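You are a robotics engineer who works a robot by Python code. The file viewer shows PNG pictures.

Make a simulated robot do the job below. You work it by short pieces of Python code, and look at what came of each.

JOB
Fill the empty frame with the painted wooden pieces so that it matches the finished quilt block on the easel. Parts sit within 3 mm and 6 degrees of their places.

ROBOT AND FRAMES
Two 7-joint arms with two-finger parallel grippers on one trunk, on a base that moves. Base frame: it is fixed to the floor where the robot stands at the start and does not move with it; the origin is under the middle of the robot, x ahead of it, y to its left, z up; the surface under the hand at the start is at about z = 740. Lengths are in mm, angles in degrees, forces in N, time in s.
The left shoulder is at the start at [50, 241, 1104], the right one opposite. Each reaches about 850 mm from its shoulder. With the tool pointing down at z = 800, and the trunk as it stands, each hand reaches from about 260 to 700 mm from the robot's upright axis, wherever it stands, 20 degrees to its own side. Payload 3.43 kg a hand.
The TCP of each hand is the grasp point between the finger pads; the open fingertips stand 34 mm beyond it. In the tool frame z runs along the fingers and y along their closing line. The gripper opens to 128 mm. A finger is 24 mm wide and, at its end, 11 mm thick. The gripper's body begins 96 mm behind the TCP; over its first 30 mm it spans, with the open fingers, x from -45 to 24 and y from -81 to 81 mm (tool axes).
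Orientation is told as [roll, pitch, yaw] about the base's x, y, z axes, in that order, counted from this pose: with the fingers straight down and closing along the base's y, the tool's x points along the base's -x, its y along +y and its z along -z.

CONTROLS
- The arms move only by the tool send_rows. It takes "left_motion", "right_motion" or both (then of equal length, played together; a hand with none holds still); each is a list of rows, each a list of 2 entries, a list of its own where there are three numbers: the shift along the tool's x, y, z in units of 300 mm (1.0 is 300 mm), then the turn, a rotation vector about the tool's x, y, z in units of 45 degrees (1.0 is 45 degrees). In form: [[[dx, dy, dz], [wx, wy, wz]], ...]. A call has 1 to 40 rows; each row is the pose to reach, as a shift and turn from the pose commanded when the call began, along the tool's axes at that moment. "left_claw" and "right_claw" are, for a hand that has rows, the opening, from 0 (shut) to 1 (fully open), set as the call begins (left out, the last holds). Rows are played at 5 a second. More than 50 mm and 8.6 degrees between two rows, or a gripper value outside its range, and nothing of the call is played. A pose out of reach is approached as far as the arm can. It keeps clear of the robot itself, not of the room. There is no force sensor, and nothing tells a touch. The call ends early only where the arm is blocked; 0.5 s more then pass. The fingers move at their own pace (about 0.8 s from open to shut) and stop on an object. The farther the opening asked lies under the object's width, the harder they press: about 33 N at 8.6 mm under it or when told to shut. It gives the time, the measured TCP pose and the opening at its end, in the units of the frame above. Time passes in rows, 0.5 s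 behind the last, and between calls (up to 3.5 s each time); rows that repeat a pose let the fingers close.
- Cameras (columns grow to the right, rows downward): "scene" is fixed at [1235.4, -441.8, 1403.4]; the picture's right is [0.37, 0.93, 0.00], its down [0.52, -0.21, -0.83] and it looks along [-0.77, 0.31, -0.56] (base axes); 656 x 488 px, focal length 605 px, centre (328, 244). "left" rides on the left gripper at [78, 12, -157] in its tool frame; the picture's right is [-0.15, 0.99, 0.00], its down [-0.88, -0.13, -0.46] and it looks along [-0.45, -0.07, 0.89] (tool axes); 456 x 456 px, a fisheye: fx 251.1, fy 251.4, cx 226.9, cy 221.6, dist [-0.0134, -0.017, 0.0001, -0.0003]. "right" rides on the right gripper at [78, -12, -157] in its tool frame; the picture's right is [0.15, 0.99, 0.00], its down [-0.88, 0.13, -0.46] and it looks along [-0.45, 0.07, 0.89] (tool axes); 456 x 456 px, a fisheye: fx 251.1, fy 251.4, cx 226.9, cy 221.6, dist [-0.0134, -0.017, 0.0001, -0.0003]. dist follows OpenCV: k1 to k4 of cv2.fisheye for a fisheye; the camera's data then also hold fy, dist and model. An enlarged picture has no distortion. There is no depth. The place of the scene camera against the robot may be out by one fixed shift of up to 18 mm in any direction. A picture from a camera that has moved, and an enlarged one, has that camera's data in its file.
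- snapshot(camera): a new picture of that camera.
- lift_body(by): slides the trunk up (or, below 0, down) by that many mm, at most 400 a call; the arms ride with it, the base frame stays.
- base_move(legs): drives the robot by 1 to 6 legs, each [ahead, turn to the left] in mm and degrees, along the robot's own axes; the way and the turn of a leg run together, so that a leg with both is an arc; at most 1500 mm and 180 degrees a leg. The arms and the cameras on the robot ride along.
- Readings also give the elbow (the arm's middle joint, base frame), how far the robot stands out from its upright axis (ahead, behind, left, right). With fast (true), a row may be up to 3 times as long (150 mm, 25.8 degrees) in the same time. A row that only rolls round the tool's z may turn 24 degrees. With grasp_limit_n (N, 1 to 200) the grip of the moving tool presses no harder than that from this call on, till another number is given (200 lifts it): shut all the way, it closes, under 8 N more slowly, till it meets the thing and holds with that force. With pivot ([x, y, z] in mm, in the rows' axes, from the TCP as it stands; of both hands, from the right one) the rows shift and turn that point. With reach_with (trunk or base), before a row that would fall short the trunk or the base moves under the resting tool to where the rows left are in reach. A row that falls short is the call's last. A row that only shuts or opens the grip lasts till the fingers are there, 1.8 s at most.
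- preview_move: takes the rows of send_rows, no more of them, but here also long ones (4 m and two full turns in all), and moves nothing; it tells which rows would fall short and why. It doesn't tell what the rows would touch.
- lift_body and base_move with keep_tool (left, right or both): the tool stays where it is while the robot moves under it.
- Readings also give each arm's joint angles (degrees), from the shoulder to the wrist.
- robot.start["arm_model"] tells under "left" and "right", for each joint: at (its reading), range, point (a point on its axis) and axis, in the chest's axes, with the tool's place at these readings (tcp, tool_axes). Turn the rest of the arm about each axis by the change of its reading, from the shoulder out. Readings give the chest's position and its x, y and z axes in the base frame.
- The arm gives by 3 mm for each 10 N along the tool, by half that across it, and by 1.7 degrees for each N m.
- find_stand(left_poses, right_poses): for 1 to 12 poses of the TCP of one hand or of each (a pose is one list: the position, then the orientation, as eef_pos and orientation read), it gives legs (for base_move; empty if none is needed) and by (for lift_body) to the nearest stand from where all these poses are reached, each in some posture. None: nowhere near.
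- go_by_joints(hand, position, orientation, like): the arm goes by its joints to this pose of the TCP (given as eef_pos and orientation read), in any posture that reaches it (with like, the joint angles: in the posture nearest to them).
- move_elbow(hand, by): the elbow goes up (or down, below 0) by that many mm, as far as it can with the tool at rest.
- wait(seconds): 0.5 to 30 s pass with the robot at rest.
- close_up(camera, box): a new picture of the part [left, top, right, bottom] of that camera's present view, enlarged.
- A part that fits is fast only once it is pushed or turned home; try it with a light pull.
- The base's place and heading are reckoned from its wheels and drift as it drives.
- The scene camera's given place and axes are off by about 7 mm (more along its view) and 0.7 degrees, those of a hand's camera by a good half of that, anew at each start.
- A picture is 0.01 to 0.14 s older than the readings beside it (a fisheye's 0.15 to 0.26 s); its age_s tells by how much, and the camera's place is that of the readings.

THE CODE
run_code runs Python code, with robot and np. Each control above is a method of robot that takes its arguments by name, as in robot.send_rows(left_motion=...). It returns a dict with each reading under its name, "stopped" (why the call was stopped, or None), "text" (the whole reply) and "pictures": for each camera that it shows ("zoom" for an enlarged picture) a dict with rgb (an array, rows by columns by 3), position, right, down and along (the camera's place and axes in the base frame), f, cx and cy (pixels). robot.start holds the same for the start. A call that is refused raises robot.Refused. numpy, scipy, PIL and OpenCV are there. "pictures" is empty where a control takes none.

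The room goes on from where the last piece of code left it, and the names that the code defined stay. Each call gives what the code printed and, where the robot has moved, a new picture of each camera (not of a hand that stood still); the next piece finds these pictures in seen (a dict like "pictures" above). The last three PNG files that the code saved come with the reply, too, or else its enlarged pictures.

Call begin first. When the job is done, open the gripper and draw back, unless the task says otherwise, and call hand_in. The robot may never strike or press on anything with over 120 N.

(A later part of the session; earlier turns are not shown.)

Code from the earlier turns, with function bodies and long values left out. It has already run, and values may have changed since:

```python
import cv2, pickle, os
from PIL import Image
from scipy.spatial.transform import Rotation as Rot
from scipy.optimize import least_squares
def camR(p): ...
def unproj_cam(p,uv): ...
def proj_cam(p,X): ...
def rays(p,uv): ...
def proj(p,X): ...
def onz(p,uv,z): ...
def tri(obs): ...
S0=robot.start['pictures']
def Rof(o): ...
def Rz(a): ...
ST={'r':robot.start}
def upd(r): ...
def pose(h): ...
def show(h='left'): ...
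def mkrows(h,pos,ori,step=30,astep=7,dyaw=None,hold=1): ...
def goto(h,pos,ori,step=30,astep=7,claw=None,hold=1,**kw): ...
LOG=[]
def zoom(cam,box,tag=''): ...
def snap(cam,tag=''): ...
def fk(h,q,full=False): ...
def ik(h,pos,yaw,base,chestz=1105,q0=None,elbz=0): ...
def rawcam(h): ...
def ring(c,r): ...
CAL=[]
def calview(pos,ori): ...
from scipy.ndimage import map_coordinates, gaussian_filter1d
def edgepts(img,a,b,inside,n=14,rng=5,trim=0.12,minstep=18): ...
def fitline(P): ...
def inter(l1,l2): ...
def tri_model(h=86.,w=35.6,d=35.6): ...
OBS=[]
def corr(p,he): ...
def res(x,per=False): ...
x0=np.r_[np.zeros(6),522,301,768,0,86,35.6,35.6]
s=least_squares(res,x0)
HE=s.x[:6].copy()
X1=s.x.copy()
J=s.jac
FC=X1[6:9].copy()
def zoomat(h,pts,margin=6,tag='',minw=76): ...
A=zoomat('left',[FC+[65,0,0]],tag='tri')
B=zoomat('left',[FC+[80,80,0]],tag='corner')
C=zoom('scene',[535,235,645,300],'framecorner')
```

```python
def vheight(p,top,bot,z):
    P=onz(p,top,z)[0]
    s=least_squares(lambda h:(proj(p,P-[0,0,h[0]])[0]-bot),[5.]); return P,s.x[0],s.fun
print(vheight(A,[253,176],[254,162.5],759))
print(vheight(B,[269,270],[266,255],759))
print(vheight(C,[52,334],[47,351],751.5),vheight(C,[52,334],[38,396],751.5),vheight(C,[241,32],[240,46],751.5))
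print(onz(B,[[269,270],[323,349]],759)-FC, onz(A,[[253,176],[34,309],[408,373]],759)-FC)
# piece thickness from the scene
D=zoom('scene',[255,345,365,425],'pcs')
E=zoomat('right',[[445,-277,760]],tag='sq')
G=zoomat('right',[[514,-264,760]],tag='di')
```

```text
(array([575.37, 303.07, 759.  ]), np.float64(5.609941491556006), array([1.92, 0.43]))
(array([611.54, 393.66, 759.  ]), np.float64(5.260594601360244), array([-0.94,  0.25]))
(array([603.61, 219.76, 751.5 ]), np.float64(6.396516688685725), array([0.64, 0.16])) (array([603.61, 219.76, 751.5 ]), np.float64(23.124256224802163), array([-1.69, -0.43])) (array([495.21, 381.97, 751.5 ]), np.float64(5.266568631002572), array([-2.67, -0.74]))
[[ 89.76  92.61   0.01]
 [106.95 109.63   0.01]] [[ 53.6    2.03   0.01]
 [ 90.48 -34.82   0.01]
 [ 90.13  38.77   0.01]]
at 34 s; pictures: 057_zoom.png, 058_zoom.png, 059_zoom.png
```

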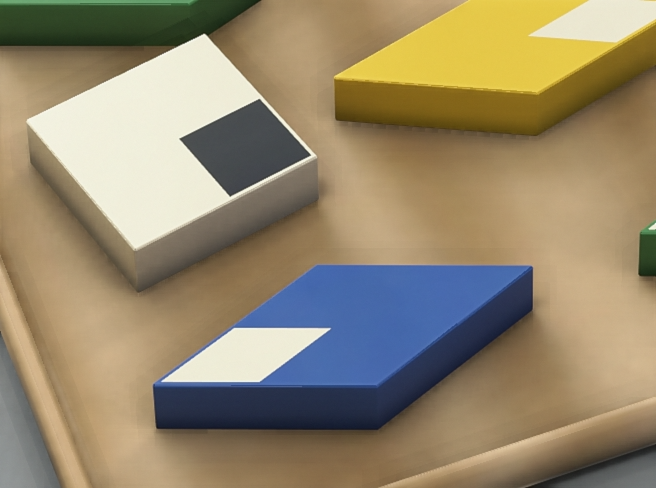

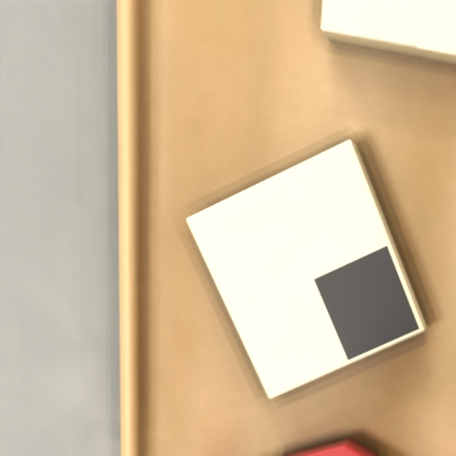

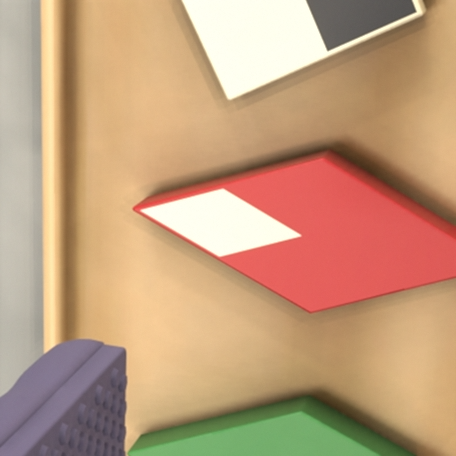

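```python
print(vheight(D,[378,386],[378,428],752),vheight(D,[135,248],[140,291],752),vheight(D,[154,386],[157,428],752))
for z in (750,755,760):
    Q=onz(D,[[154,385],[316,265],[533,266],[378,385]],z); print(z,np.linalg.norm(Q-np.roll(Q,1,0),axis=1))
    Q=onz(D,[[27,122],[205,34],[317,156],[135,248]],z); print(z,np.linalg.norm(Q-np.roll(Q,1,0),axis=1))
    Q=onz(E,[[186,218],[351,140],[424,330],[270,398]],z); print(z,np.linalg.norm(Q-np.roll(Q,1,0),axis=1))
r=goto('left',[480,290,1030],[0,0,20]); show()
r=goto('right',[400,-280,1010],[0,0,0]); show('right')
```

```text
(array([ 716.79, -246.31,  752.  ]), np.float64(14.40255927598236), array([ 0.66, -0.01])) (array([ 656.28, -284.87,  752.  ]), np.float64(14.935606672420782), array([-1.97,  0.13])) (array([ 697.59, -293.8 ,  752.  ]), np.float64(14.406754589057192), array([-0.15,  0.01]))
750 [51.4  51.15 51.58 51.06]
750 [50.85 52.58 51.71 52.08]
750 [51.32 51.28 51.02 50.88]
755 [51.   50.76 51.19 50.67]
755 [50.46 52.18 51.32 51.68]
755 [50.56 50.52 50.26 50.13]
760 [50.61 50.37 50.79 50.28]
760 [50.07 51.78 50.92 51.28]
760 [49.8  49.76 49.5  49.37]
t 35.8 left [481.2, 291.3, 1030.6] [-0.2, -0.3, 19.8] gap 128.0 q [108.0, 50.4, -87.2, 90.0, -78.1, 106.2, -118.7] elb [252.8, 465.6, 1177.0] base [-2.9, 1.2, -0.1] chestz 1111.9 stopped None
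t 37.4 right [400.3, -278.5, 1009.9] [0.1, -0.2, 0.0] gap 128.1 q [97.2, 59.5, -73.9, 111.9, -77.9, 109.0, -125.0] elb [224.5, -499.6, 1147.5] base [-2.9, 1.2, -0.1] chestz 1117.2 stopped None
at 37 s; pictures: scene, right, left
```

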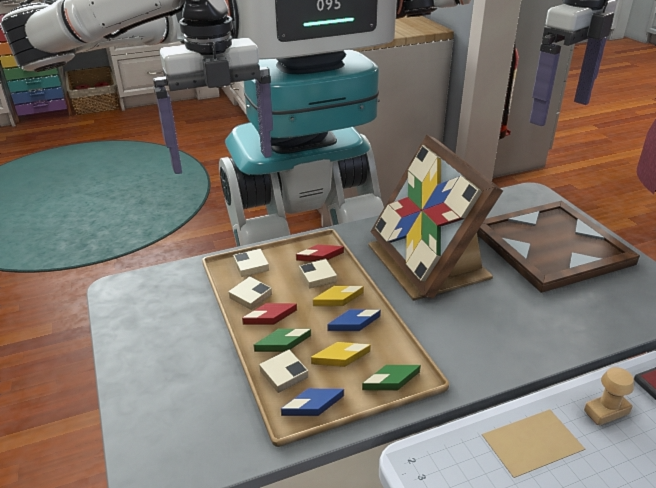

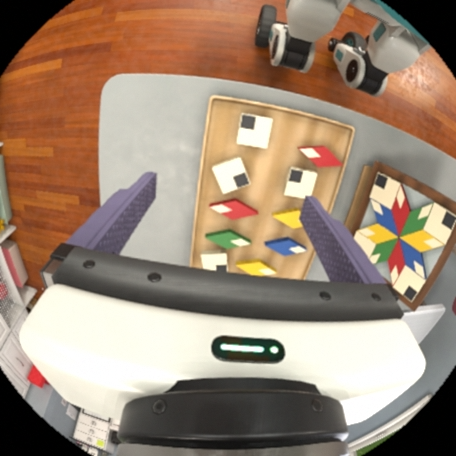

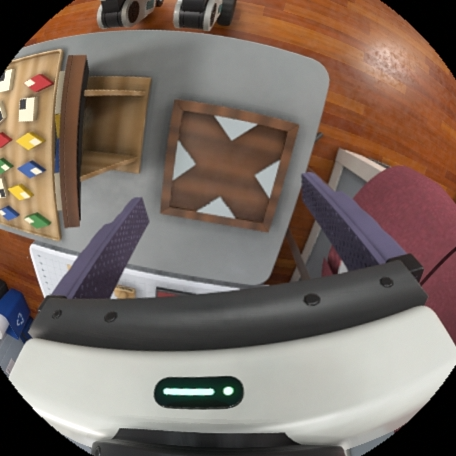

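```python
print(tri([(S0['right'],[250,79]),(seen['right'],[290,68])]), tri([(S0['right'],[338,100]),(seen['right'],[372,91])]))
print(tri([(S0['right'],[250,79]),(S0['left'],[105,63])]), tri([(S0['right'],[338,100]),(S0['left'],[183,42])]))
a=zoom('right',[240,0,440,130]); b=zoom('scene',[200,100,420,260]); c=zoom('scene',[200,380,460,488])
```

```text
[ 172.82 -111.59  360.35] [188.6  103.77 512.05]
[ 182.4  -117.49  438.01] [188.85 124.02 457.81]
at 37 s; pictures: 063_zoom.png, 064_zoom.png, 065_zoom.png
```

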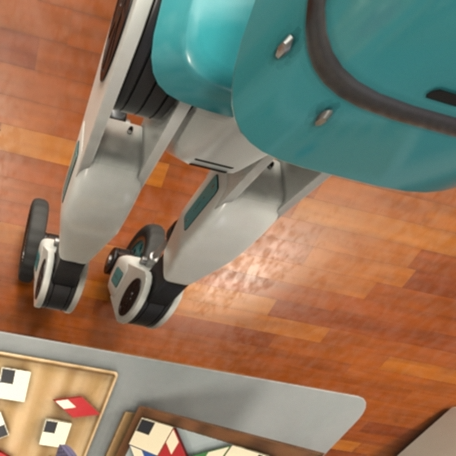

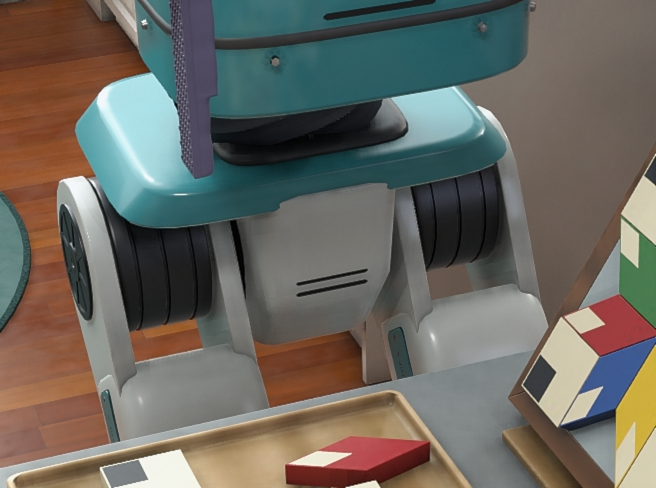

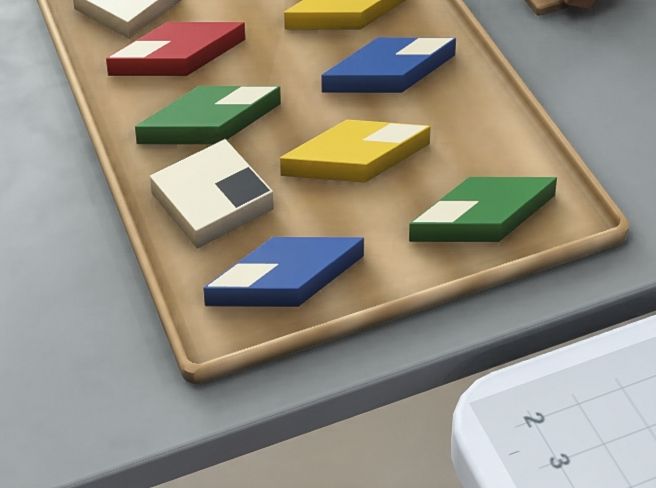

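```python
r=upd(robot.base_move(legs=[[0,-30]])); print(r['text'])
```

```text
t: 39.4
left_eef_pos: [562.8, 2.8, 1029.9]
left_orientation: [-0.3, -0.1, -11.2]
left_finger_gap: 128.0
left_joint angles: [107.4, 50.8, -87.3, 90.7, -78.5, 105.6, -118.5]
left_elbow: [456.4, 270.1, 1183.5]
right_eef_pos: [200.4, -442.6, 1010.3]
right_orientation: [0.0, 0.0, -30.9]
right_finger_gap: 128.1
right_joint angles: [97.1, 59.3, -73.9, 111.8, -77.8, 109.1, -125.0]
right_elbow: [-61.0, -543.5, 1145.7]
trunk travel left (down, up): [-288.0, 113.0]
robot x, y, heading: [2.8, 0.7, -31.0]
stands out: [527.0, 280.0, 533.0, 565.0]
chest position: [0.1, 2.3, 1117.2]
chest axes: [[0.8577, -0.5141, 0.0001], [0.5141, 0.8577, -0.0003], [0.0001, 0.0003, 1.0]]
at 39 s; pictures: scene, right, left
```

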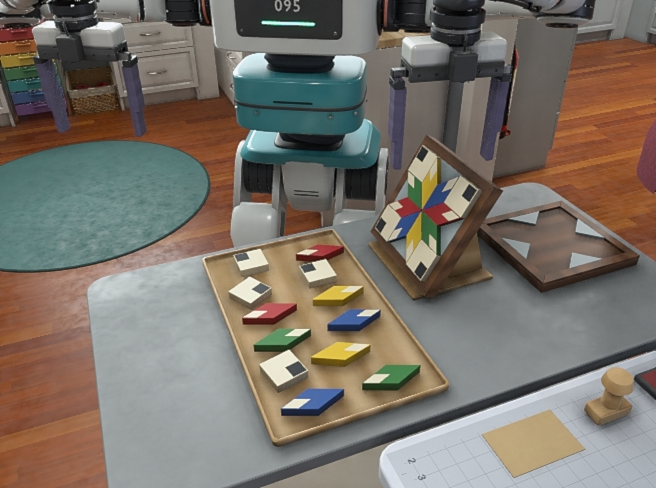

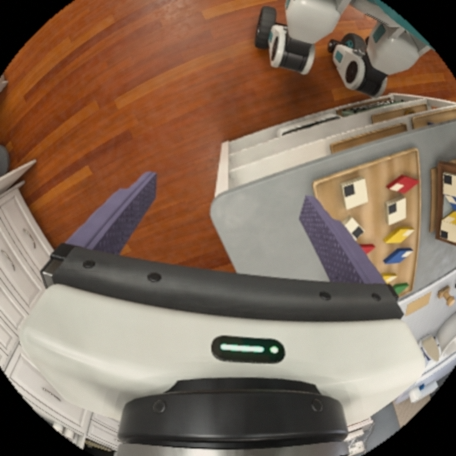

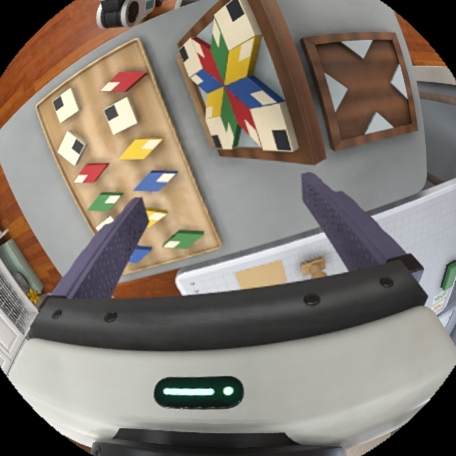

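```python
r=upd(robot.base_move(legs=[[0,-27]])); print(r['text'])
r=goto('left',[540,-200,920],[0,0,0]); show()
```

```text
t: 41.2
left_eef_pos: [502.4, -252.6, 1030.3]
left_orientation: [-0.3, -0.2, -38.3]
left_finger_gap: 128.0
left_joint angles: [107.3, 50.9, -87.3, 90.7, -78.6, 105.6, -118.6]
left_elbow: [528.9, 35.4, 1179.3]
right_eef_pos: [-23.9, -486.3, 1009.9]
right_orientation: [-0.1, 0.1, -58.1]
right_finger_gap: 128.1
right_joint angles: [97.1, 59.4, -73.8, 111.9, -77.8, 109.1, -124.9]
right_elbow: [-301.8, -452.5, 1145.1]
trunk travel left (down, up): [-288.0, 113.0]
robot x, y, heading: [0.3, 2.8, -58.2]
stands out: [527.0, 280.0, 533.0, 565.0]
chest position: [0.3, 2.1, 1117.2]
chest axes: [[0.529, -0.8486, 0.0], [0.8486, 0.529, -0.0003], [0.0003, 0.0002, 1.0]]
t 42.9 left [538.6, -198.7, 918.7] [0.2, -0.1, 0.0] gap 128.0 q [97.0, 64.3, -91.9, 100.6, -86.4, 94.0, -85.7] elb [541.6, 101.1, 1135.4] base [0.2, 2.8, -58.2] chestz 1117.2 stopped None
at 43 s; pictures: scene, right, left
```

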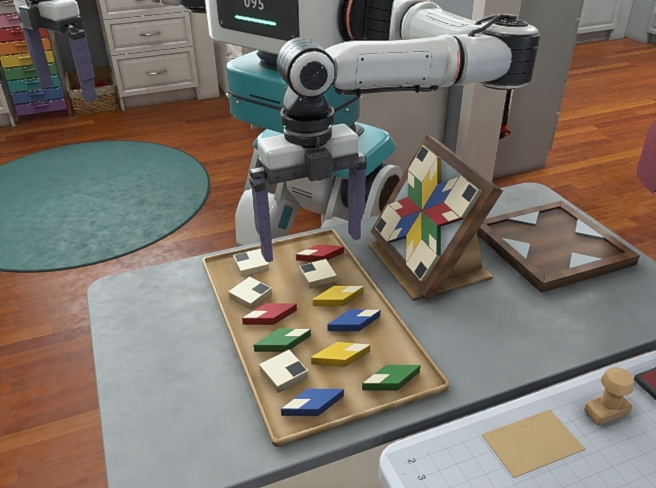

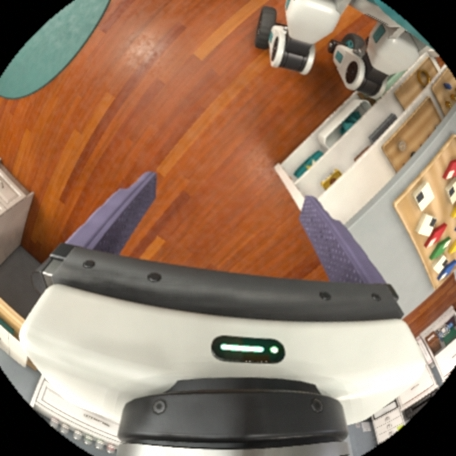

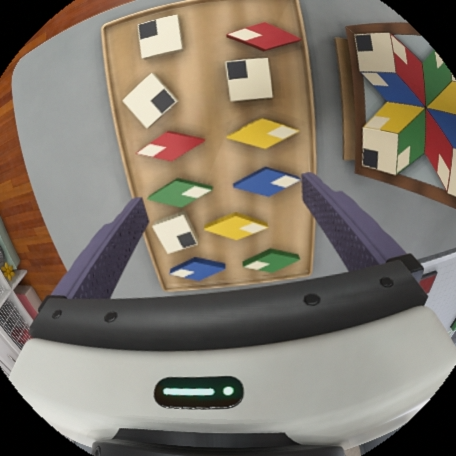

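```python
V=corr(seen['left'],HE)
px={'S1':[160,36],'R1':[263,36],'S2':[249,79],'S3':[150,100],'Y1':[263,132],'R2':[171,146],'B1':[266,181],'G1':[181,192],'Y2':[236,226],'S4':[174,234],'G2':[271,261],'B2':[198,268]}
PC={k:onz(V,v,757)[0] for k,v in px.items()}
for k,v in PC.items(): print(k,v)
MV={k:[] for k in ['S2','Y1','R2','S3']}
for pos,yaw in [([520,-205,880],0),([480,-190,880],90),([440,-205,880],180)]:
    goto('left',pos,[0,0,yaw]); upd(robot.wait(seconds=0.6)); show()
    for k in MV: MV[k].append(zoomat('left',ring(PC[k],42),margin=0,tag=k))
def mosaic(ims,name,cols=3,scale=1):
    ims=[cv2.resize(i,None,fx=scale,fy=scale,interpolation=cv2.INTER_AREA) if scale!=1 else i for i in ims]
    while len(ims)%cols: ims.append(np.zeros_like(ims[0]))
    Image.fromarray(np.vstack([np.hstack(ims[i:i+cols]) for i in range(0,len(ims),cols)])).save(name)
mosaic([p['rgb'] for k in MV for p in MV[k]],'m.png',3,0.75)
```

```text
S1 [ 361.08 -251.57  757.  ]
R1 [ 382.81 -128.49  757.  ]
S2 [ 438.69 -153.49  757.  ]
S3 [ 443.5  -277.13  757.  ]
Y1 [ 507.59 -144.64  757.  ]
R2 [ 508.08 -261.75  757.  ]
B1 [ 573.07 -147.04  757.  ]
G1 [ 572.08 -261.58  757.  ]
Y2 [ 634.44 -194.91  757.  ]
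S4 [ 634.64 -286.52  757.  ]
G2 [ 704.81 -147.95  757.  ]
B2 [ 701.22 -263.84  757.  ]
t 44.5 left [521.7, -206.5, 880.5] [-0.3, 0.1, -0.1] gap 128.0 q [92.8, 63.5, -94.1, 102.9, -89.1, 87.9, -82.7] elb [540.9, 91.3, 1127.4] base [0.2, 2.8, -58.2] chestz 1120.5 stopped None
t 48.1 left [478.1, -189.4, 881.4] [0.0, 0.1, 90.2] gap 128.0 q [91.2, 65.2, -92.7, 113.1, -90.2, 88.4, 16.1] elb [539.2, 102.5, 1125.5] base [0.2, 2.8, -58.2] chestz 1123.5 stopped None
t 51.8 left [438.8, -205.1, 880.6] [-0.1, 0.1, 179.7] gap 128.0 q [88.5, 60.1, -90.2, 115.5, -91.4, 89.1, 113.3] elb [543.7, 78.1, 1120.4] base [0.2, 2.8, -58.2] chestz 1126.3 stopped None
at 52 s; pictures: scene, left, m.png
```

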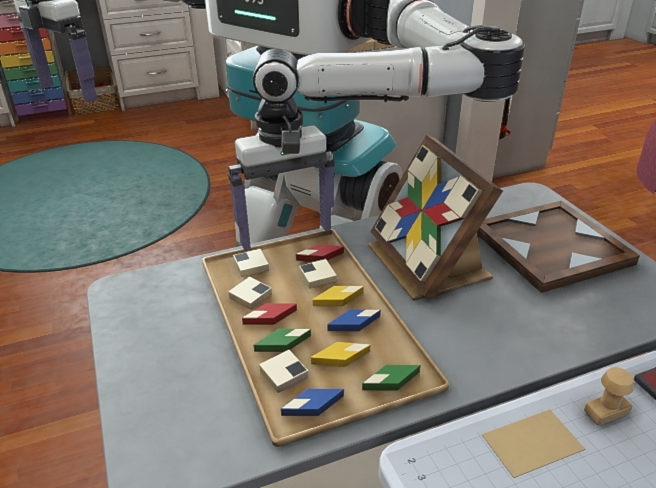

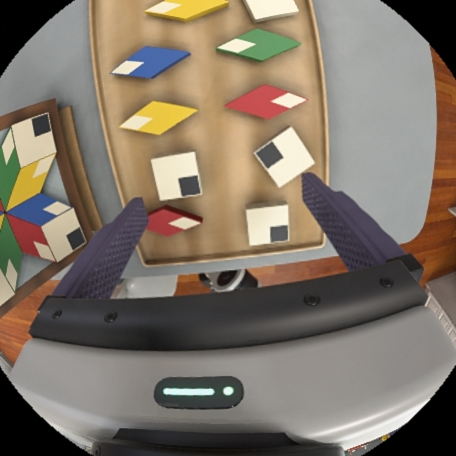

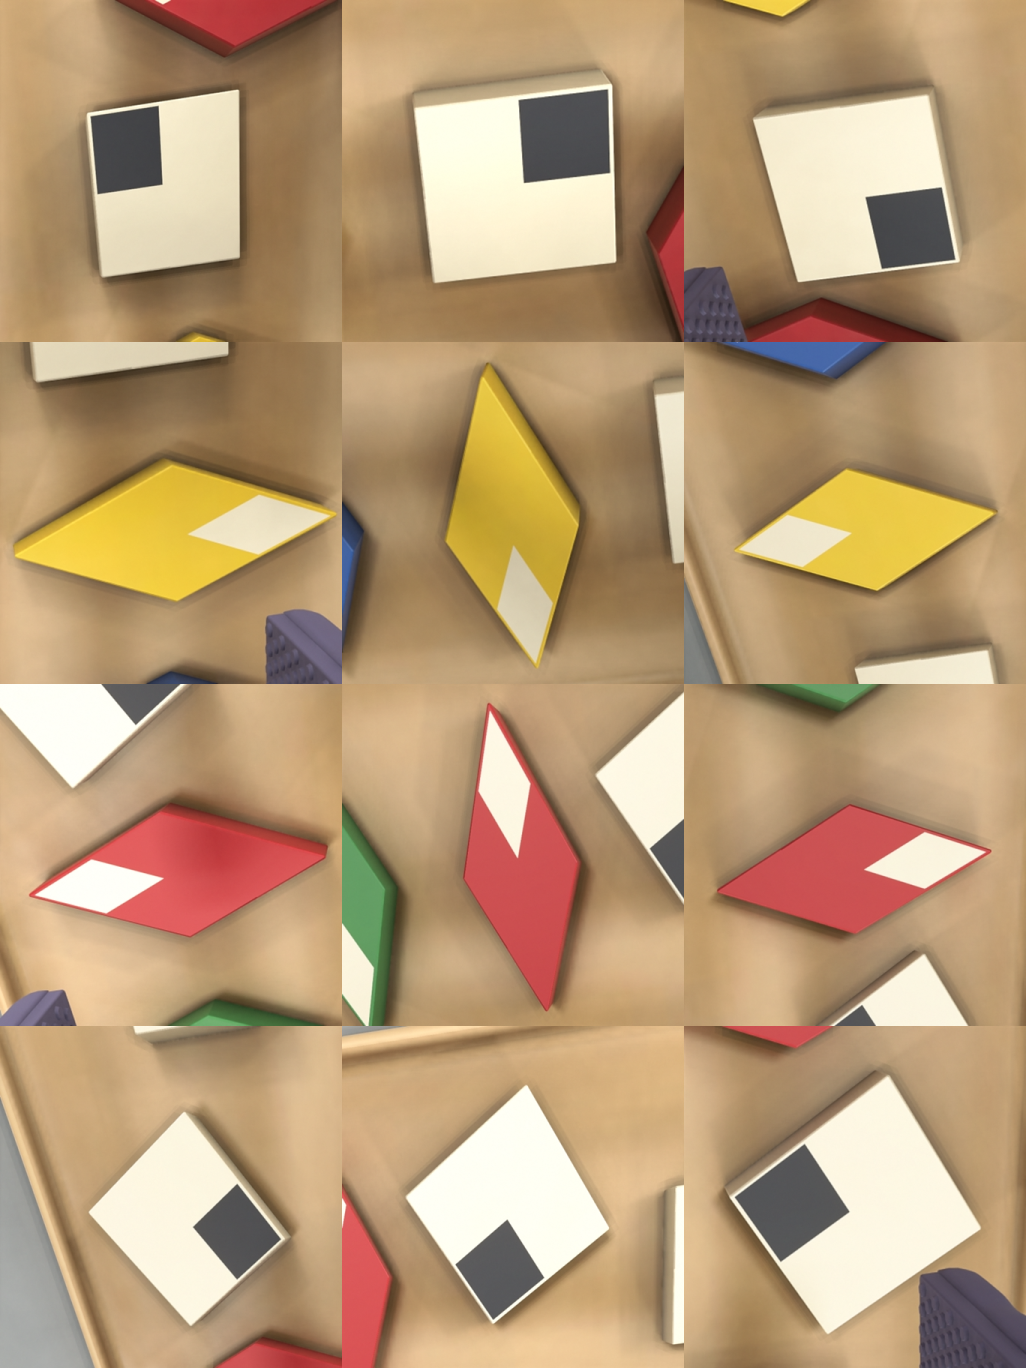

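```python
def patchmask(im,kind):
    im=im.astype(int)
    if kind=='S': return ((im.max(2)<112)&(im[...,2]>=im[...,0]-4)&(im[...,2]>=im[...,1]-4)).astype(np.uint8)
    return ((im.min(2)>150)&(im[...,0]-im[...,2]<60)&(im[...,2]>0.76*im[...,0])).astype(np.uint8)
def findpatch(p,kind,near,z,amin=250,amax=800):
    """corners (pixels) of the painted patch nearest to the point near"""
    m=cv2.morphologyEx(patchmask(p['rgb'],kind),cv2.MORPH_OPEN,np.ones((3,3),np.uint8))
    cs,_=cv2.findContours(m,cv2.RETR_EXTERNAL,cv2.CHAIN_APPROX_NONE); best=None
    for c in cs:
        if len(c)<20: continue
        W=onz(p,c[:,0],z)[:,:2].astype(np.float32); ar=cv2.contourArea(W)
        if not amin<ar<amax: continue
        d=np.linalg.norm(W.mean(0)-near[:2])
        if best is None or d<best[0]: best=(d,c,ar)
    c=best[1]; h=cv2.convexHull(c)
    for e in np.arange(1,30,0.5):
        q=cv2.approxPolyDP(h,e,True)[:,0]
        if len(q)<=4: break
    q=q.astype(float)
    for it in range(2):
        L=[fitline(edgepts(p['rgb'],q[i],q[(i+1)%4],q.mean(0),rng=4 if it==0 else 2.5,trim=0.2)) for i in range(4)]
        q=np.array([inter(L[i-1],L[i]) for i in range(4)])
    W=onz(p,q,z)
    e1=W[1]-W[0]; e2=W[2]-W[1]
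    if e1[0]*e2[1]-e1[1]*e2[0]<0: q=q[::-1]; W=W[::-1]
    i=np.argmax(np.linalg.norm(W[:,:2]-near[:2],axis=1))
    return np.roll(q,-i,0)   # outer corner first, counter-clockwise
PQ={}
for k in MV:
    kind='S' if k[0]=='S' else 'D'
    PQ[k]=[findpatch(p,kind,PC[k],757) for p in MV[k]]
    W=np.array([tri([(p,q[i]) for p,q in zip(MV[k],PQ[k])]) for i in range(4)])
    print(k,W.round(1).tolist(),np.linalg.norm(W-np.roll(W,1,0),axis=1))
    for p,q in zip(MV[k],PQ[k]): print('    ',onz(p,q,W[:,2].mean()).mean(0))
```

```text
S2 [[413.7, -176.4, 754.3], [437.2, -176.7, 754.1], [437.6, -153.1, 754.1], [414.0, -152.8, 754.4]] [23.57 23.55 23.58 23.54]
     [ 425.18 -165.46  754.22]
     [ 425.73 -164.72  754.22]
     [ 425.91 -164.07  754.22]
Y1 [[512.4, -97.1, 753.9], [503.5, -117.8, 753.9], [511.8, -138.8, 753.8], [520.7, -118.1, 753.8]] [22.53 22.55 22.51 22.54]
     [ 511.63 -118.67  753.85]
     [ 512.17 -117.81  753.85]
     [ 512.44 -117.3   753.85]
R2 [[509.0, -310.1, 755.0], [518.0, -289.5, 754.9], [509.7, -268.6, 754.5], [500.8, -289.3, 754.7]] [22.44 22.5  22.48 22.54]
     [ 509.13 -290.18  754.77]
     [ 509.2  -289.23  754.77]
     [ 509.84 -288.77  754.77]
S3 [[453.5, -245.0, 754.2], [433.0, -256.6, 754.5], [444.6, -277.1, 754.5], [465.1, -265.5, 754.3]] [23.56 23.51 23.53 23.51]
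     [ 448.63 -261.81  754.39]
     [ 449.12 -260.93  754.39]
     [ 449.49 -260.5   754.39]
at 52 s; pictures: none, as the robot has not moved
```

```python
c22,s22=np.cos(np.radians(22.5)),np.sin(np.radians(22.5))
def shape(kind,a):
    # local x toward the painted corner; counter-clockwise, painted corner first
    if kind=='D': return np.array([[a*c22,0,0],[0,a*s22,0],[-a*c22,0,0],[0,-a*s22,0]])
    d=a/np.sqrt(2); return np.array([[d,0,0],[0,d,0],[-d,0,0],[0,-d,0]])
ims=[]
for k in MV:
    kind='S' if k[0]=='S' else 'D'
    for p,q in zip(MV[k],PQ[k]):
        z=754.3; W=onz(p,q,z); c=W.mean(0); u=(W[0]-W[2]); u/=np.linalg.norm(u); ang=np.degrees(np.arctan2(u[1],u[0]))
        off=(51.5-23.5)/np.sqrt(2)-1.2 if kind=='S' else (51.5-22.5)*c22-1.5
        P=shape(kind,51.5)@Rz(ang).T+c-u*off; uv=proj(p,P); s_=''
        for i in range(4):
            e=P[(i+1)%4]-P[i]; n=np.array([e[1],-e[0],0]); n/=np.linalg.norm(n)
            vis=(p['position']-P[i])@n/(p['position'][2]-z)
            E_=edgepts(p['rgb'],uv[i],uv[(i+1)%4],uv.mean(0),rng=3.5 if i in(0,3) else 9,minstep=14)
            if len(E_)>4:
                d=(onz(p,E_,z)-c)@n; s_+=' | %d v%+.2f %.2f (%.2f)'%(i,vis,np.median(d),d.std())
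            else: s_+=' | %d v%+.2f   --        '%(i,vis)
        print(k,'%.1f'%ang,s_)
```

```text
S2 -135.9  | 0 v+0.05 12.80 (0.54) | 1 v-0.06 39.21 (0.06) | 2 v-0.24 39.27 (0.03) | 3 v-0.12 12.86 (0.35)
S2 -135.8  | 0 v+0.32 13.06 (0.03) | 1 v+0.00 39.21 (0.09) | 2 v-0.50 39.19 (0.02) | 3 v-0.19 12.83 (0.05)
S2 -135.9  | 0 v+0.16 12.96 (0.02) | 1 v+0.19 39.30 (0.07) | 2 v-0.34 39.35 (0.02) | 3 v-0.37 12.81 (0.51)
Y1 89.2  | 0 v+0.08 9.15 (0.61) | 1 v+0.21 27.35 (0.28) | 2 v-0.21 27.52 (0.04) | 3 v-0.35 8.36 (0.44)
Y1 89.0  | 0 v-0.08 9.04 (0.56) | 1 v+0.26 27.37 (0.02) | 2 v-0.05 27.61 (0.09) | 3 v-0.39 8.78 (0.42)
Y1 89.1  | 0 v-0.19 9.03 (0.54) | 1 v+0.03 28.14 (0.29) | 2 v+0.06 27.62 (0.06) | 3 v-0.16 8.83 (0.44)
R2 -90.8  | 0 v-0.38 8.48 (0.24) | 1 v-0.18 27.43 (0.03) | 2 v+0.25 27.99 (0.20) | 3 v+0.05 8.69 (0.43)
R2 -91.0  | 0 v-0.22 8.25 (0.29) | 1 v-0.22 27.28 (0.03) | 2 v+0.08 27.78 (0.10) | 3 v+0.09 8.41 (0.55)
R2 -90.9  | 0 v-0.11 8.56 (0.31) | 1 v+0.01 27.40 (0.05) | 2 v-0.02 27.83 (0.01) | 3 v-0.14 8.49 (0.53)
S3 74.6  | 0 v+0.18 13.03 (0.61) | 1 v-0.26 39.39 (0.02) | 2 v-0.36 39.29 (0.02) | 3 v+0.07 12.28 (0.50)
S3 74.5  | 0 v-0.09 12.93 (0.59) | 1 v-0.18 39.29 (0.01) | 2 v-0.10 39.19 (0.03) | 3 v-0.01 12.78 (0.53)
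S3 74.6  | 0 v-0.04 12.99 (0.00) | 1 v-0.42 39.23 (0.02) | 2 v-0.15 39.19 (0.07) | 3 v+0.23 12.76 (0.05)
at 52 s; pictures: none, as the robot has not moved
```

```python
def hold(h='left',n=3,claw=None,**kw):
    a={h+'_motion':[[[0,0,0],[0,0,0]]]*n}
    if claw is not None: a[h+'_claw']=claw
    return upd(robot.send_rows(**a,**kw))
goto('left',[470,-205,860],[0,0,90],claw=40/128); hold(); show()
P,R=pose('left'); g=ST['r']['left_finger_gap']
def tips(g): return np.array([[x,y,34] for x,y in [(12,g/2),(-12,g/2),(-12,g/2+11),(12,g/2+11),(12,-g/2),(-12,-g/2),(-12,-g/2-11),(12,-g/2-11)]])
def draw(p,polys,col=(0,255,0),sc=2,im=None):
    if im is None: im=cv2.resize(p['rgb'],None,fx=sc,fy=sc,interpolation=cv2.INTER_CUBIC)
    for Q in polys:
        uv=(proj(p,Q)+0.5)*sc-0.5
        cv2.polylines(im,[np.round(uv*16).astype(np.int32)],True,col,1,cv2.LINE_AA,4)
    return im
T=tips(g)@R.T+P
p=zoomat('left',T,margin=8,minw=90)
Image.fromarray(draw(p,[T[:4],T[4:]])).save('a.png')
uv=proj(S0['scene'],T).mean(0)
q=zoom('scene',[uv[0]-55,uv[1]-41,uv[0]+55,uv[1]+41]); Image.fromarray(q['rgb']).save('b.png')
```

```text
t 55.5 left [472.3, -206.0, 858.1] [0.2, 0.1, 90.4] gap 39.6 q [84.5, 62.0, -89.2, 110.9, -93.6, 87.0, 17.4] elb [543.6, 87.6, 1109.3] base [0.2, 2.8, -58.2] chestz 1126.3 stopped None
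at 56 s; pictures: scene, left, a.png, b.png
```

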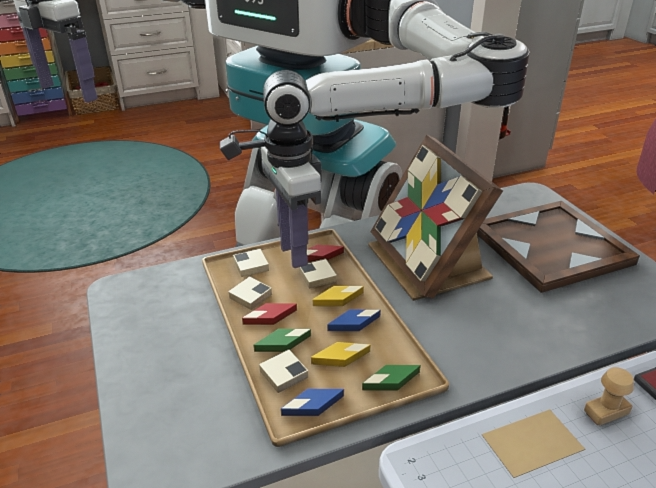

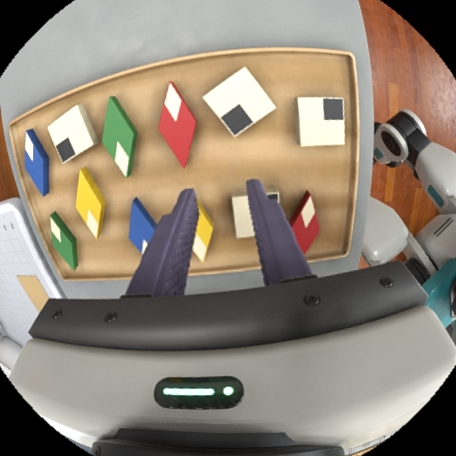

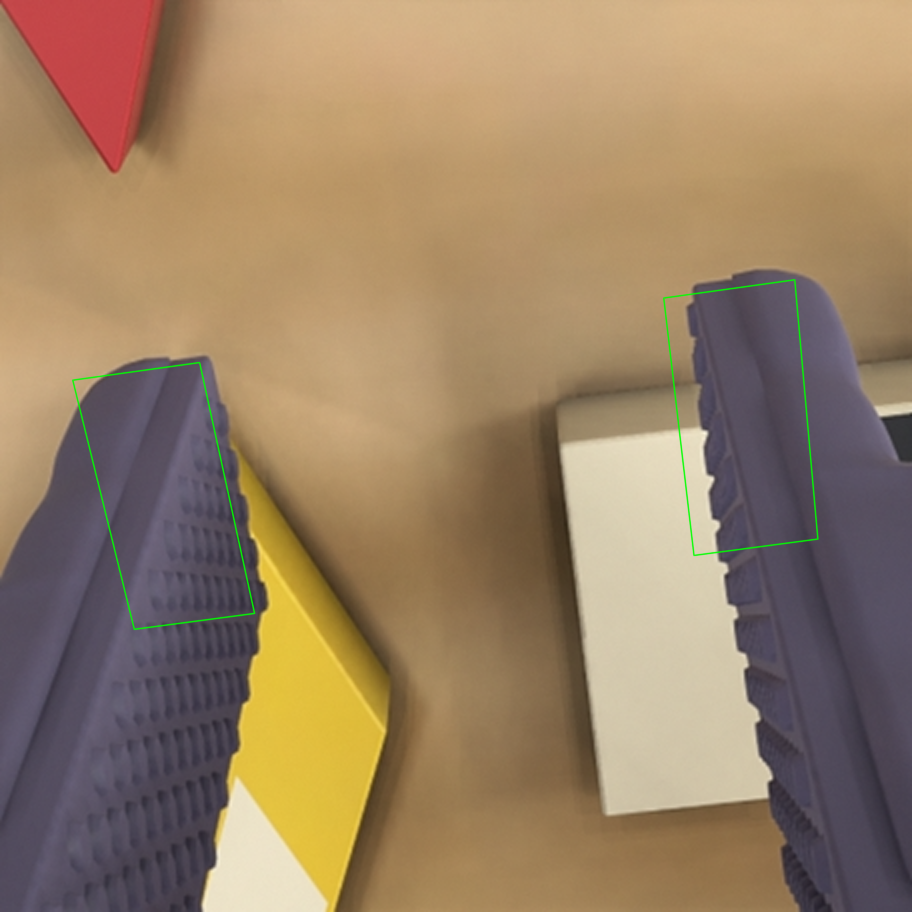

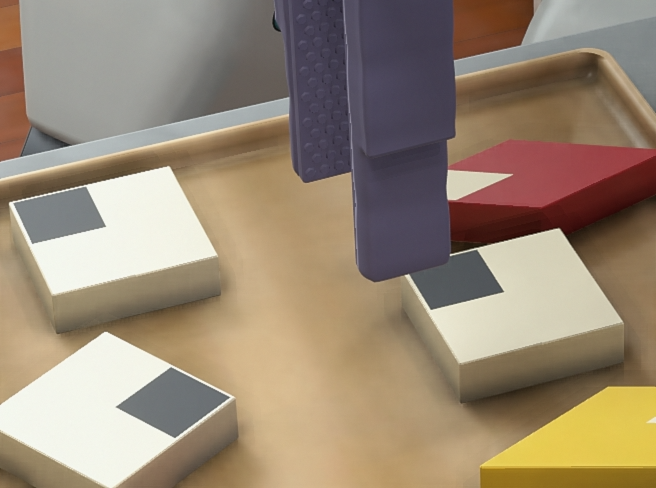

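```python
def step(d,dyaw=0,n=1,holdn=1,h='left',claw=None,**kw):
    """shift by d (base axes) and turn about the vertical, relative to the commanded pose"""
    P,R=pose(h); dt=R.T@np.array(d,float); w=R.T@np.array([0,0,dyaw],float)
    rows=[[list(dt*i/n/300),list(w*i/n/45)] for i in range(1,n+1)]; rows+=[rows[-1]]*holdn
    a={h+'_motion':rows}
    if claw is not None: a[h+'_claw']=claw
    r=upd(robot.send_rows(**a,**kw))
    if r['stopped']: print('STOPPED',r['stopped'])
    return r
def track():
    p=zoomat('left',[[449,-261,754.3]],tag='trk'); q=findpatch(p,'S',PC['S3'],754.3); W=onz(p,q,754.3)
    return W.mean(0)[:2], np.linalg.norm(W-np.roll(W,1,0),axis=1).mean()
cum=np.zeros(3); P0=pose('left')[0]; w0,_=track()
for d in [(0,0,0),(.5,0,0),(.5,0,0),(.5,0,0),(-.5,0,0),(-.5,0,0),(-.5,0,0),(0,.5,0),(0,.5,0),(0,.5,0),(0,-.5,0),(0,-.5,0),(0,-.5,0),(0,0,-1),(0,0,-1),(0,0,-5),(0,0,7),(3,0,0),(-3,0,0),(0,0,0)]:
    step(d,holdn=2); cum+=d; w,s_=track(); P=pose('left')[0]
    print(cum,'read',P-P0,'true xy',(P-P0)[:2]-(w-w0),'%.3f'%s_,ST['r']['left_orientation'],ST['r']['chest position'])
Image.fromarray(LOG[-1]['rgb']).save('a.png')
```

```text
[0. 0. 0.] read [ 0.1 -0.1  0.1] true xy [ 0.11 -0.09] 23.539 [0.2, 0.1, 90.4] [0.1, -1.4, 1126.3]
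[0.5 0.  0. ] read [ 0.  -0.1  0.1] true xy [-0.    0.01] 23.492 [0.2, 0.1, 90.4] [0.1, -1.4, 1126.3]
[1. 0. 0.] read [ 0.1 -0.3  0.6] true xy [ 0.64 -0.67] 23.678 [0.2, 0.1, 90.4] [0.1, -1.4, 1126.3]
[1.5 0.  0. ] read [-0.1 -0.3  0.6] true xy [ 0.42 -0.77] 23.696 [0.2, 0.1, 90.4] [0.1, -1.4, 1126.3]
[1. 0. 0.] read [ 0.  -0.3  0.6] true xy [ 0.53 -0.71] 23.665 [0.2, 0.1, 90.4] [0.1, -1.4, 1126.3]
[0.5 0.  0. ] read [-0.5 -0.1  0.9] true xy [-1.53 -0.55] 23.549 [0.2, 0.1, 90.4] [0.1, -1.4, 1126.3]
[0. 0. 0.] read [-1.7 -0.6  0.8] true xy [-1.41  0.45] 23.722 [0.2, 0.1, 90.4] [0.1, -1.4, 1126.3]
[0.  0.5 0. ] read [-1.6 -0.6  0.7] true xy [-1.72  0.62] 23.725 [0.2, 0.1, 90.4] [0.1, -1.4, 1126.3]
[0. 1. 0.] read [-0.5  1.7  0.7] true xy [-0.85  2.31] 23.703 [0.2, 0.1, 90.4] [0.1, -1.4, 1126.3]
[0.  1.5 0. ] read [-0.4  1.8  0.6] true xy [-0.81  2.45] 23.726 [0.2, 0.1, 90.4] [0.1, -1.4, 1126.3]
[0. 1. 0.] read [-0.4  1.7  0.7] true xy [-0.85  2.32] 23.724 [0.2, 0.1, 90.4] [0.1, -1.4, 1126.3]
[0.  0.5 0. ] read [-0.4  1.7  0.6] true xy [-0.85  2.31] 23.694 [0.2, 0.1, 90.4] [0.1, -1.4, 1126.3]
[0. 0. 0.] read [-0.8 -0.8  0. ] true xy [-1.06 -1.04] 23.663 [0.2, 0.1, 90.4] [0.1, -1.4, 1126.3]
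[ 0.  0. -1.] read [0.5 0.1 0.2] true xy [-0.88  0.53] 23.675 [0.2, 0.1, 90.4] [0.1, -1.4, 1126.3]
[ 0.  0. -2.] read [-1.7  0.8 -1. ] true xy [-2.56  1.22] 23.571 [0.2, 0.1, 90.4] [0.1, -1.4, 1126.3]
[ 0.  0. -7.] read [ 0.1 -0.4 -6.4] true xy [-0.53 -0.84] 23.707 [0.2, 0.1, 90.4] [0.1, -1.4, 1126.3]
[0. 0. 0.] read [-1.7  0.6  0.1] true xy [-2.9   0.62] 23.698 [0.2, 0.1, 90.4] [0.1, -1.4, 1126.3]
[3. 0. 0.] read [2.6 0.7 1.1] true xy [2.91 1.59] 23.665 [0.2, 0.1, 90.4] [0.1, -1.4, 1126.3]
[0. 0. 0.] read [0.7 1.6 1.4] true xy [-0.29  2.43] 23.643 [0.2, 0.1, 90.4] [0.1, -1.4, 1126.3]
[0. 0. 0.] read [0.7 1.6 1.5] true xy [-0.31  2.53] 23.652 [0.2, 0.1, 90.4] [0.1, -1.4, 1126.3]
at 70 s; pictures: scene, a.png
```

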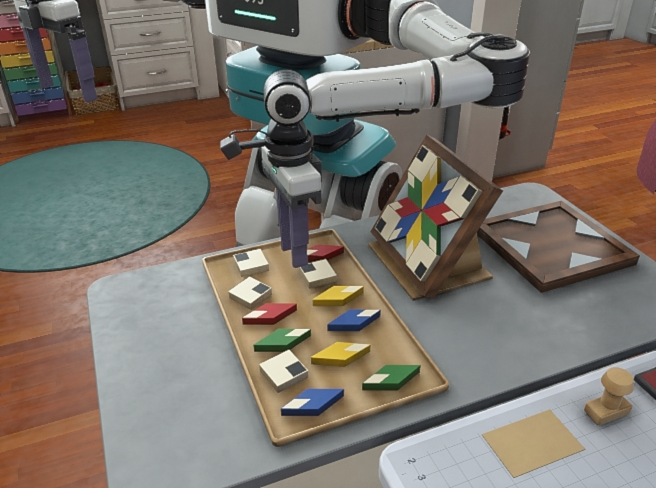

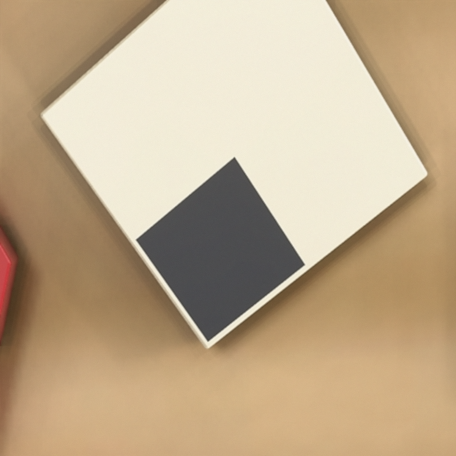

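```python
TR=[p for p in LOG if p['tag']=='trk']
cmds=np.cumsum([(0,0,0),(0,0,0),(.5,0,0),(.5,0,0),(.5,0,0),(-.5,0,0),(-.5,0,0),(-.5,0,0),(0,.5,0),(0,.5,0),(0,.5,0),(0,-.5,0),(0,-.5,0),(0,-.5,0),(0,0,-1),(0,0,-1),(0,0,-5),(0,0,7),(3,0,0),(-3,0,0),(0,0,0)],0)
ref=None
for p,c in zip(TR,cmds):
    q=corr(p,HE); pq=findpatch(q,'S',PC['S3'],754.3)
    if ref is None: ref=q; W0=onz(q,pq,754.3); t0=p['tcp']
    def f(x):
        qq=dict(ref); qq['position']=ref['position']+x; qq['cx'],qq['cy'],qq['f']=q['cx'],q['cy'],q['f']
        return (proj(qq,W0)-pq).ravel()
    s=least_squares(f,np.zeros(3))
    s2=least_squares(lambda x:f(np.r_[x,c[2]]),np.zeros(2))
    print(c,'pic',s.x,'pic(z=cmd)',s2.x,'campos',q['position']-ref['position'],'tcp',p['tcp']-t0,np.round(np.degrees(Rot.from_matrix(camR(q)@camR(ref).T).as_rotvec()),2))
```

```text
[0. 0. 0.] pic [0. 0. 0.] pic(z=cmd) [0. 0.] campos [0. 0. 0.] tcp [0. 0. 0.] [0. 0. 0.]
[0. 0. 0.] pic [ 0.14 -0.06  0.24] pic(z=cmd) [ 0.13 -0.04] campos [ 0.1 -0.   0.1] tcp [ 0.1 -0.1  0.1] [-0.01 -0.01  0.02]
[0.5 0.  0. ] pic [0.04 0.01 0.66] pic(z=cmd) [0.02 0.06] campos [ 0. -0. -0.] tcp [ 0.  -0.1  0.1] [-0.01 -0.01  0.02]
[1. 0. 0.] pic [ 1.16 -0.36  0.63] pic(z=cmd) [ 1.13 -0.31] campos [0.6  0.09 2.  ] tcp [ 0.1 -0.3  0.6] [-0.04 -0.03  0.13]
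[1.5 0.  0. ] pic [ 0.97 -0.45  0.42] pic(z=cmd) [ 0.95 -0.42] campos [0.4  0.09 2.  ] tcp [-0.1 -0.3  0.6] [-0.04 -0.03  0.1 ]
[1. 0. 0.] pic [ 0.98 -0.42  0.77] pic(z=cmd) [ 0.94 -0.36] campos [0.4  0.09 2.  ] tcp [ 0.  -0.3  0.6] [-0.04 -0.03  0.11]
[0.5 0.  0. ] pic [-0.25 -0.95  0.4 ] pic(z=cmd) [-0.27 -0.92] campos [ 0.31 -0.41  0.39] tcp [-0.5 -0.1  0.9] [-0.02 -0.11  0.08]
[0. 0. 0.] pic [-0.27 -0.48  0.18] pic(z=cmd) [-0.28 -0.47] campos [-0.7 -1.8  2. ] tcp [-1.7 -0.6  0.8] [ 0.03 -0.05  0.08]
[0.  0.5 0. ] pic [-0.55 -0.28  0.16] pic(z=cmd) [-0.55 -0.27] campos [-0.5 -1.8  2. ] tcp [-1.6 -0.6  0.7] [ 0.04 -0.04  0.1 ]
[0. 1. 0.] pic [-0.19  0.64  0.84] pic(z=cmd) [-0.22  0.7 ] campos [-0.29 -0.01  2.49] tcp [-0.5  1.7  0.7] [-0.02 -0.12  0.07]
[0.  1.5 0. ] pic [-0.18  0.76  0.6 ] pic(z=cmd) [-0.2   0.81] campos [-0.19 -0.    2.49] tcp [-0.4  1.8  0.6] [-0.   -0.12  0.09]
[0. 1. 0.] pic [-0.2   0.72  0.62] pic(z=cmd) [-0.22  0.77] campos [-0.19 -0.    2.49] tcp [-0.4  1.7  0.7] [-0.01 -0.12  0.09]
[0.  0.5 0. ] pic [-0.2   0.69  0.94] pic(z=cmd) [-0.23  0.76] campos [-0.19 -0.    2.49] tcp [-0.4  1.7  0.6] [-0.01 -0.12  0.09]
[0. 0. 0.] pic [-0.49 -0.25  0.6 ] pic(z=cmd) [-0.51 -0.21] campos [-0.59 -0.2   1.8 ] tcp [-0.8 -0.8  0. ] [ 0.02 -0.1   0.07]
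[ 0.  0. -1.] pic [ 0.56 -0.71 -0.76] pic(z=cmd) [ 0.55 -0.69] campos [ 1.7  -1.01  0.59] tcp [0.5 0.1 0.2] [-0.05 -0.07  0.12]
[ 0.  0. -2.] pic [-0.76 -0.31 -1.85] pic(z=cmd) [-0.77 -0.3 ] campos [ 0.2  -0.31 -1.6 ] tcp [-1.7  0.8 -1. ] [-0.1   0.02  0.02]
[ 0.  0. -7.] pic [-0.52 -0.22 -6.64] pic(z=cmd) [-0.54 -0.2 ] campos [ 0.1   0.29 -5.  ] tcp [ 0.1 -0.4 -6.4] [-0.04 -0.02  0.09]
[0. 0. 0.] pic [-0.7  -0.07 -0.22] pic(z=cmd) [-0.7  -0.09] campos [ 0.01 -0.01  1.39] tcp [-1.7  0.6  0.1] [-0.04 -0.13  0.1 ]
[3. 0. 0.] pic [3.18 0.47 0.92] pic(z=cmd) [3.14 0.53] campos [ 2.51 -0.31  2.19] tcp [2.6 0.7 1.1] [-0.04 -0.11  0.12]
[0. 0. 0.] pic [0.51 0.34 0.96] pic(z=cmd) [0.47 0.41] campos [ 1.21 -0.21  1.99] tcp [0.7 1.6 1.4] [-0.08 -0.08  0.04]
[0. 0. 0.] pic [0.53 0.36 0.86] pic(z=cmd) [0.49 0.42] campos [ 1.3  -0.31  1.99] tcp [0.7 1.6 1.5] [-0.08 -0.07  0.06]
at 70 s; pictures: none, as the robot has not moved
```

```python
Ls=[p for p in LOG if p['cam']=='left']
seenk={}; 
for p in Ls: seenk[tuple(np.round(p['tcp'],0))]=p
Lu=list(seenk.values())
def orth(R): U,_,Vt=np.linalg.svd(R); return U@Vt
cs=np.array([p['Rt'].T@(p['position']-p['tcp']) for p in Lu]); print(len(Lu),cs.mean(0),cs.std(0))
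Rs=Rot.from_matrix([p['Rt'].T@orth(camR(p)) for p in Lu]); Rm=Rs.mean(); print(Rm.as_matrix().T.round(4).tolist(),(Rs*Rm.inv()).as_rotvec(degrees=True).std(0))
CN=np.array([78,12,-157.]); RN=Rm.as_matrix()
print('cam in tool', cs.mean(0)+RN@HE[:3], CN+RN@HE[:3])
for p in CAL: print(p['Rt'].T@(p['position']-p['tcp']))
```

```text
26 [  77.72   11.59 -156.64] [0.91 0.64 0.8 ]
[[-0.1462, 0.9893, -0.0004], [-0.8803, -0.1303, -0.4562], [-0.4513, -0.0663, 0.8899]] [0.06 0.06 0.06]
cam in tool [  75.59   14.3  -150.58] [  75.87   14.7  -150.94]
[  78.02   11.96 -156.8 ]
[  77.18   11.38 -156.52]
[  76.45   10.93 -156.59]
[  77.62   11.45 -156.9 ]
[  76.93   11.05 -157.6 ]
[  77.64   12.45 -157.06]
[  75.87   11.48 -157.73]
[  78.02   12.36 -157.35]
[  78.52   11.24 -156.08]
[  76.72   10.99 -156.87]
[  77.26   11.9  -155.97]
at 70 s; pictures: none, as the robot has not moved
```

```python
for w in (76,110,160,220):
    p=zoomat('left',[[449,-261,754.3]],tag='x',minw=w); q=findpatch(p,'S',PC['S3'],754.3); W=onz(p,q,754.3)
    d=unproj_cam(p,q); d=(d[:,:2]/d[:,2:]).mean(0)
    print(w,p['f'],p['cx'],p['cy'],W.mean(0),np.linalg.norm(W-np.roll(W,1,0),axis=1).mean().round(3),(d*1000).round(2))
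def camfrom(p,P,R,ct,Rc):
    q=dict(p); q['position']=P+R@ct; M=R@Rc; q['right'],q['down'],q['along']=M.T; return q
def avgpose(p):
    p=p.get('raw',p)
    R1=p['Rt']; R2=orth(camR(p))@RN.T; R=orth(R1+R2)
    P=(p['tcp']+p['position']-R@CN)/2
    return P,R
views=[(p,o) for p,o in zip(CAL,OBS)]
poses=[avgpose(p) for p in CAL]+[avgpose(p) for p in MV['S2']]
keys=list(MV); 
def unpack(x):
    ct=x[:3]; Rc=RN@Rot.from_rotvec(x[3:6],degrees=True).as_matrix()
    return ct,Rc
def res2(x):
    ct,Rc=unpack(x); c=x[6:9]; a=x[9]; T=tri_model(*x[10:13]); out=[]
    zt,pS,pD=x[13:16]; pp=x[16:28].reshape(4,3); dv=x[28:].reshape(-1,6)
    PR=[(P+d[:3],Rot.from_rotvec(d[3:],degrees=True).as_matrix()@R) for (P,R),d in zip(poses,dv)]
    for (p,o),(P,R) in zip(views,PR):
        q=camfrom(p,P,R,ct,Rc); out+= [(proj(q,T[k]@Rz(a).T+c)-o[k]).ravel()/0.3 for k in o]
    for k,u in zip(keys,pp):
        Q=(shape('S',pS) if k[0]=='S' else shape('D',pD))@Rz(u[2]).T+[u[0],u[1],zt]
        for p,qq,(P,R) in zip(MV[k],PQ[k],PR[11:]):
            out.append((proj(camfrom(p,P,R,ct,Rc),Q)-qq).ravel()/0.3)
    out.append((dv/[.5,.5,.5,.04,.04,.04]).ravel())
    return np.concatenate(out)
x0=np.r_[CN+RN@HE[:3],HE[3:],X1[6:13],754.3,23.5,22.5,[425.6,-164.7,-135.9,512.1,-117.9,89.1,509.4,-289.4,-90.9,449.1,-261,74.6],np.zeros(14*6)]
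s=least_squares(res2,x0,loss='soft_l1'); X2=s.x; print(X2[:16],np.sqrt(np.mean(s.fun**2)))
print(np.sqrt(np.diag(np.linalg.inv(s.jac.T@s.jac)))[:16])
print(X2[28:].reshape(-1,6))
```

```text
76 1206.5 166.0 773.5 [ 449.5  -261.35  754.3 ] 23.652 [  45.06 -433.59]
110 807.4 183.2 610.5 [ 449.5  -261.34  754.3 ] 23.616 [  45.06 -433.54]
160 518.1 194.4 502.5 [ 449.59 -261.44  754.3 ] 23.499 [  44.63 -433.89]
220 325.9 198.7 445.2 [ 449.61 -261.55  754.3 ] 23.383 [  44.51 -434.39]
[  74.07   13.71 -151.12   -0.28    0.43    0.07  521.7   301.06  761.79    0.25   89.13   36.83   36.91  760.15   23.12   22.09] 0.5935850084773736
[0.43 0.36 1.45 0.04 0.12 0.23 0.2  0.2  1.41 0.25 0.54 0.22 0.23 2.81 0.27 0.26]
[[-0.31  0.23 -0.02 -0.    0.01  0.01]
 [-0.12  0.59  0.12  0.01  0.01  0.02]
 [-0.04 -0.04  0.21 -0.01  0.    0.01]
 [ 0.02 -0.38  1.04  0.    0.    0.03]
 [-0.85 -0.22  0.12 -0.01  0.01  0.06]
 [-0.04  0.17 -0.16  0.01  0.   -0.02]
 [ 0.45 -0.23 -0.06  0.01  0.   -0.05]
 [ 0.65 -0.06  0.21 -0.   -0.   -0.01]
 [ 0.3   0.26 -0.36  0.    0.   -0.01]
 [ 0.14  0.35 -0.63  0.01 -0.   -0.04]
 [-0.29 -1.29 -0.16 -0.01  0.01  0.01]
 [ 0.09  0.12  0.26  0.03  0.01 -0.04]
 [-0.18  0.16  0.02  0.   -0.01 -0.01]
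 [ 0.09 -0.32 -0.3   0.01  0.01  0.05]]
at 70 s; pictures: 138_zoom.png, 139_zoom.png, 140_zoom.png
```

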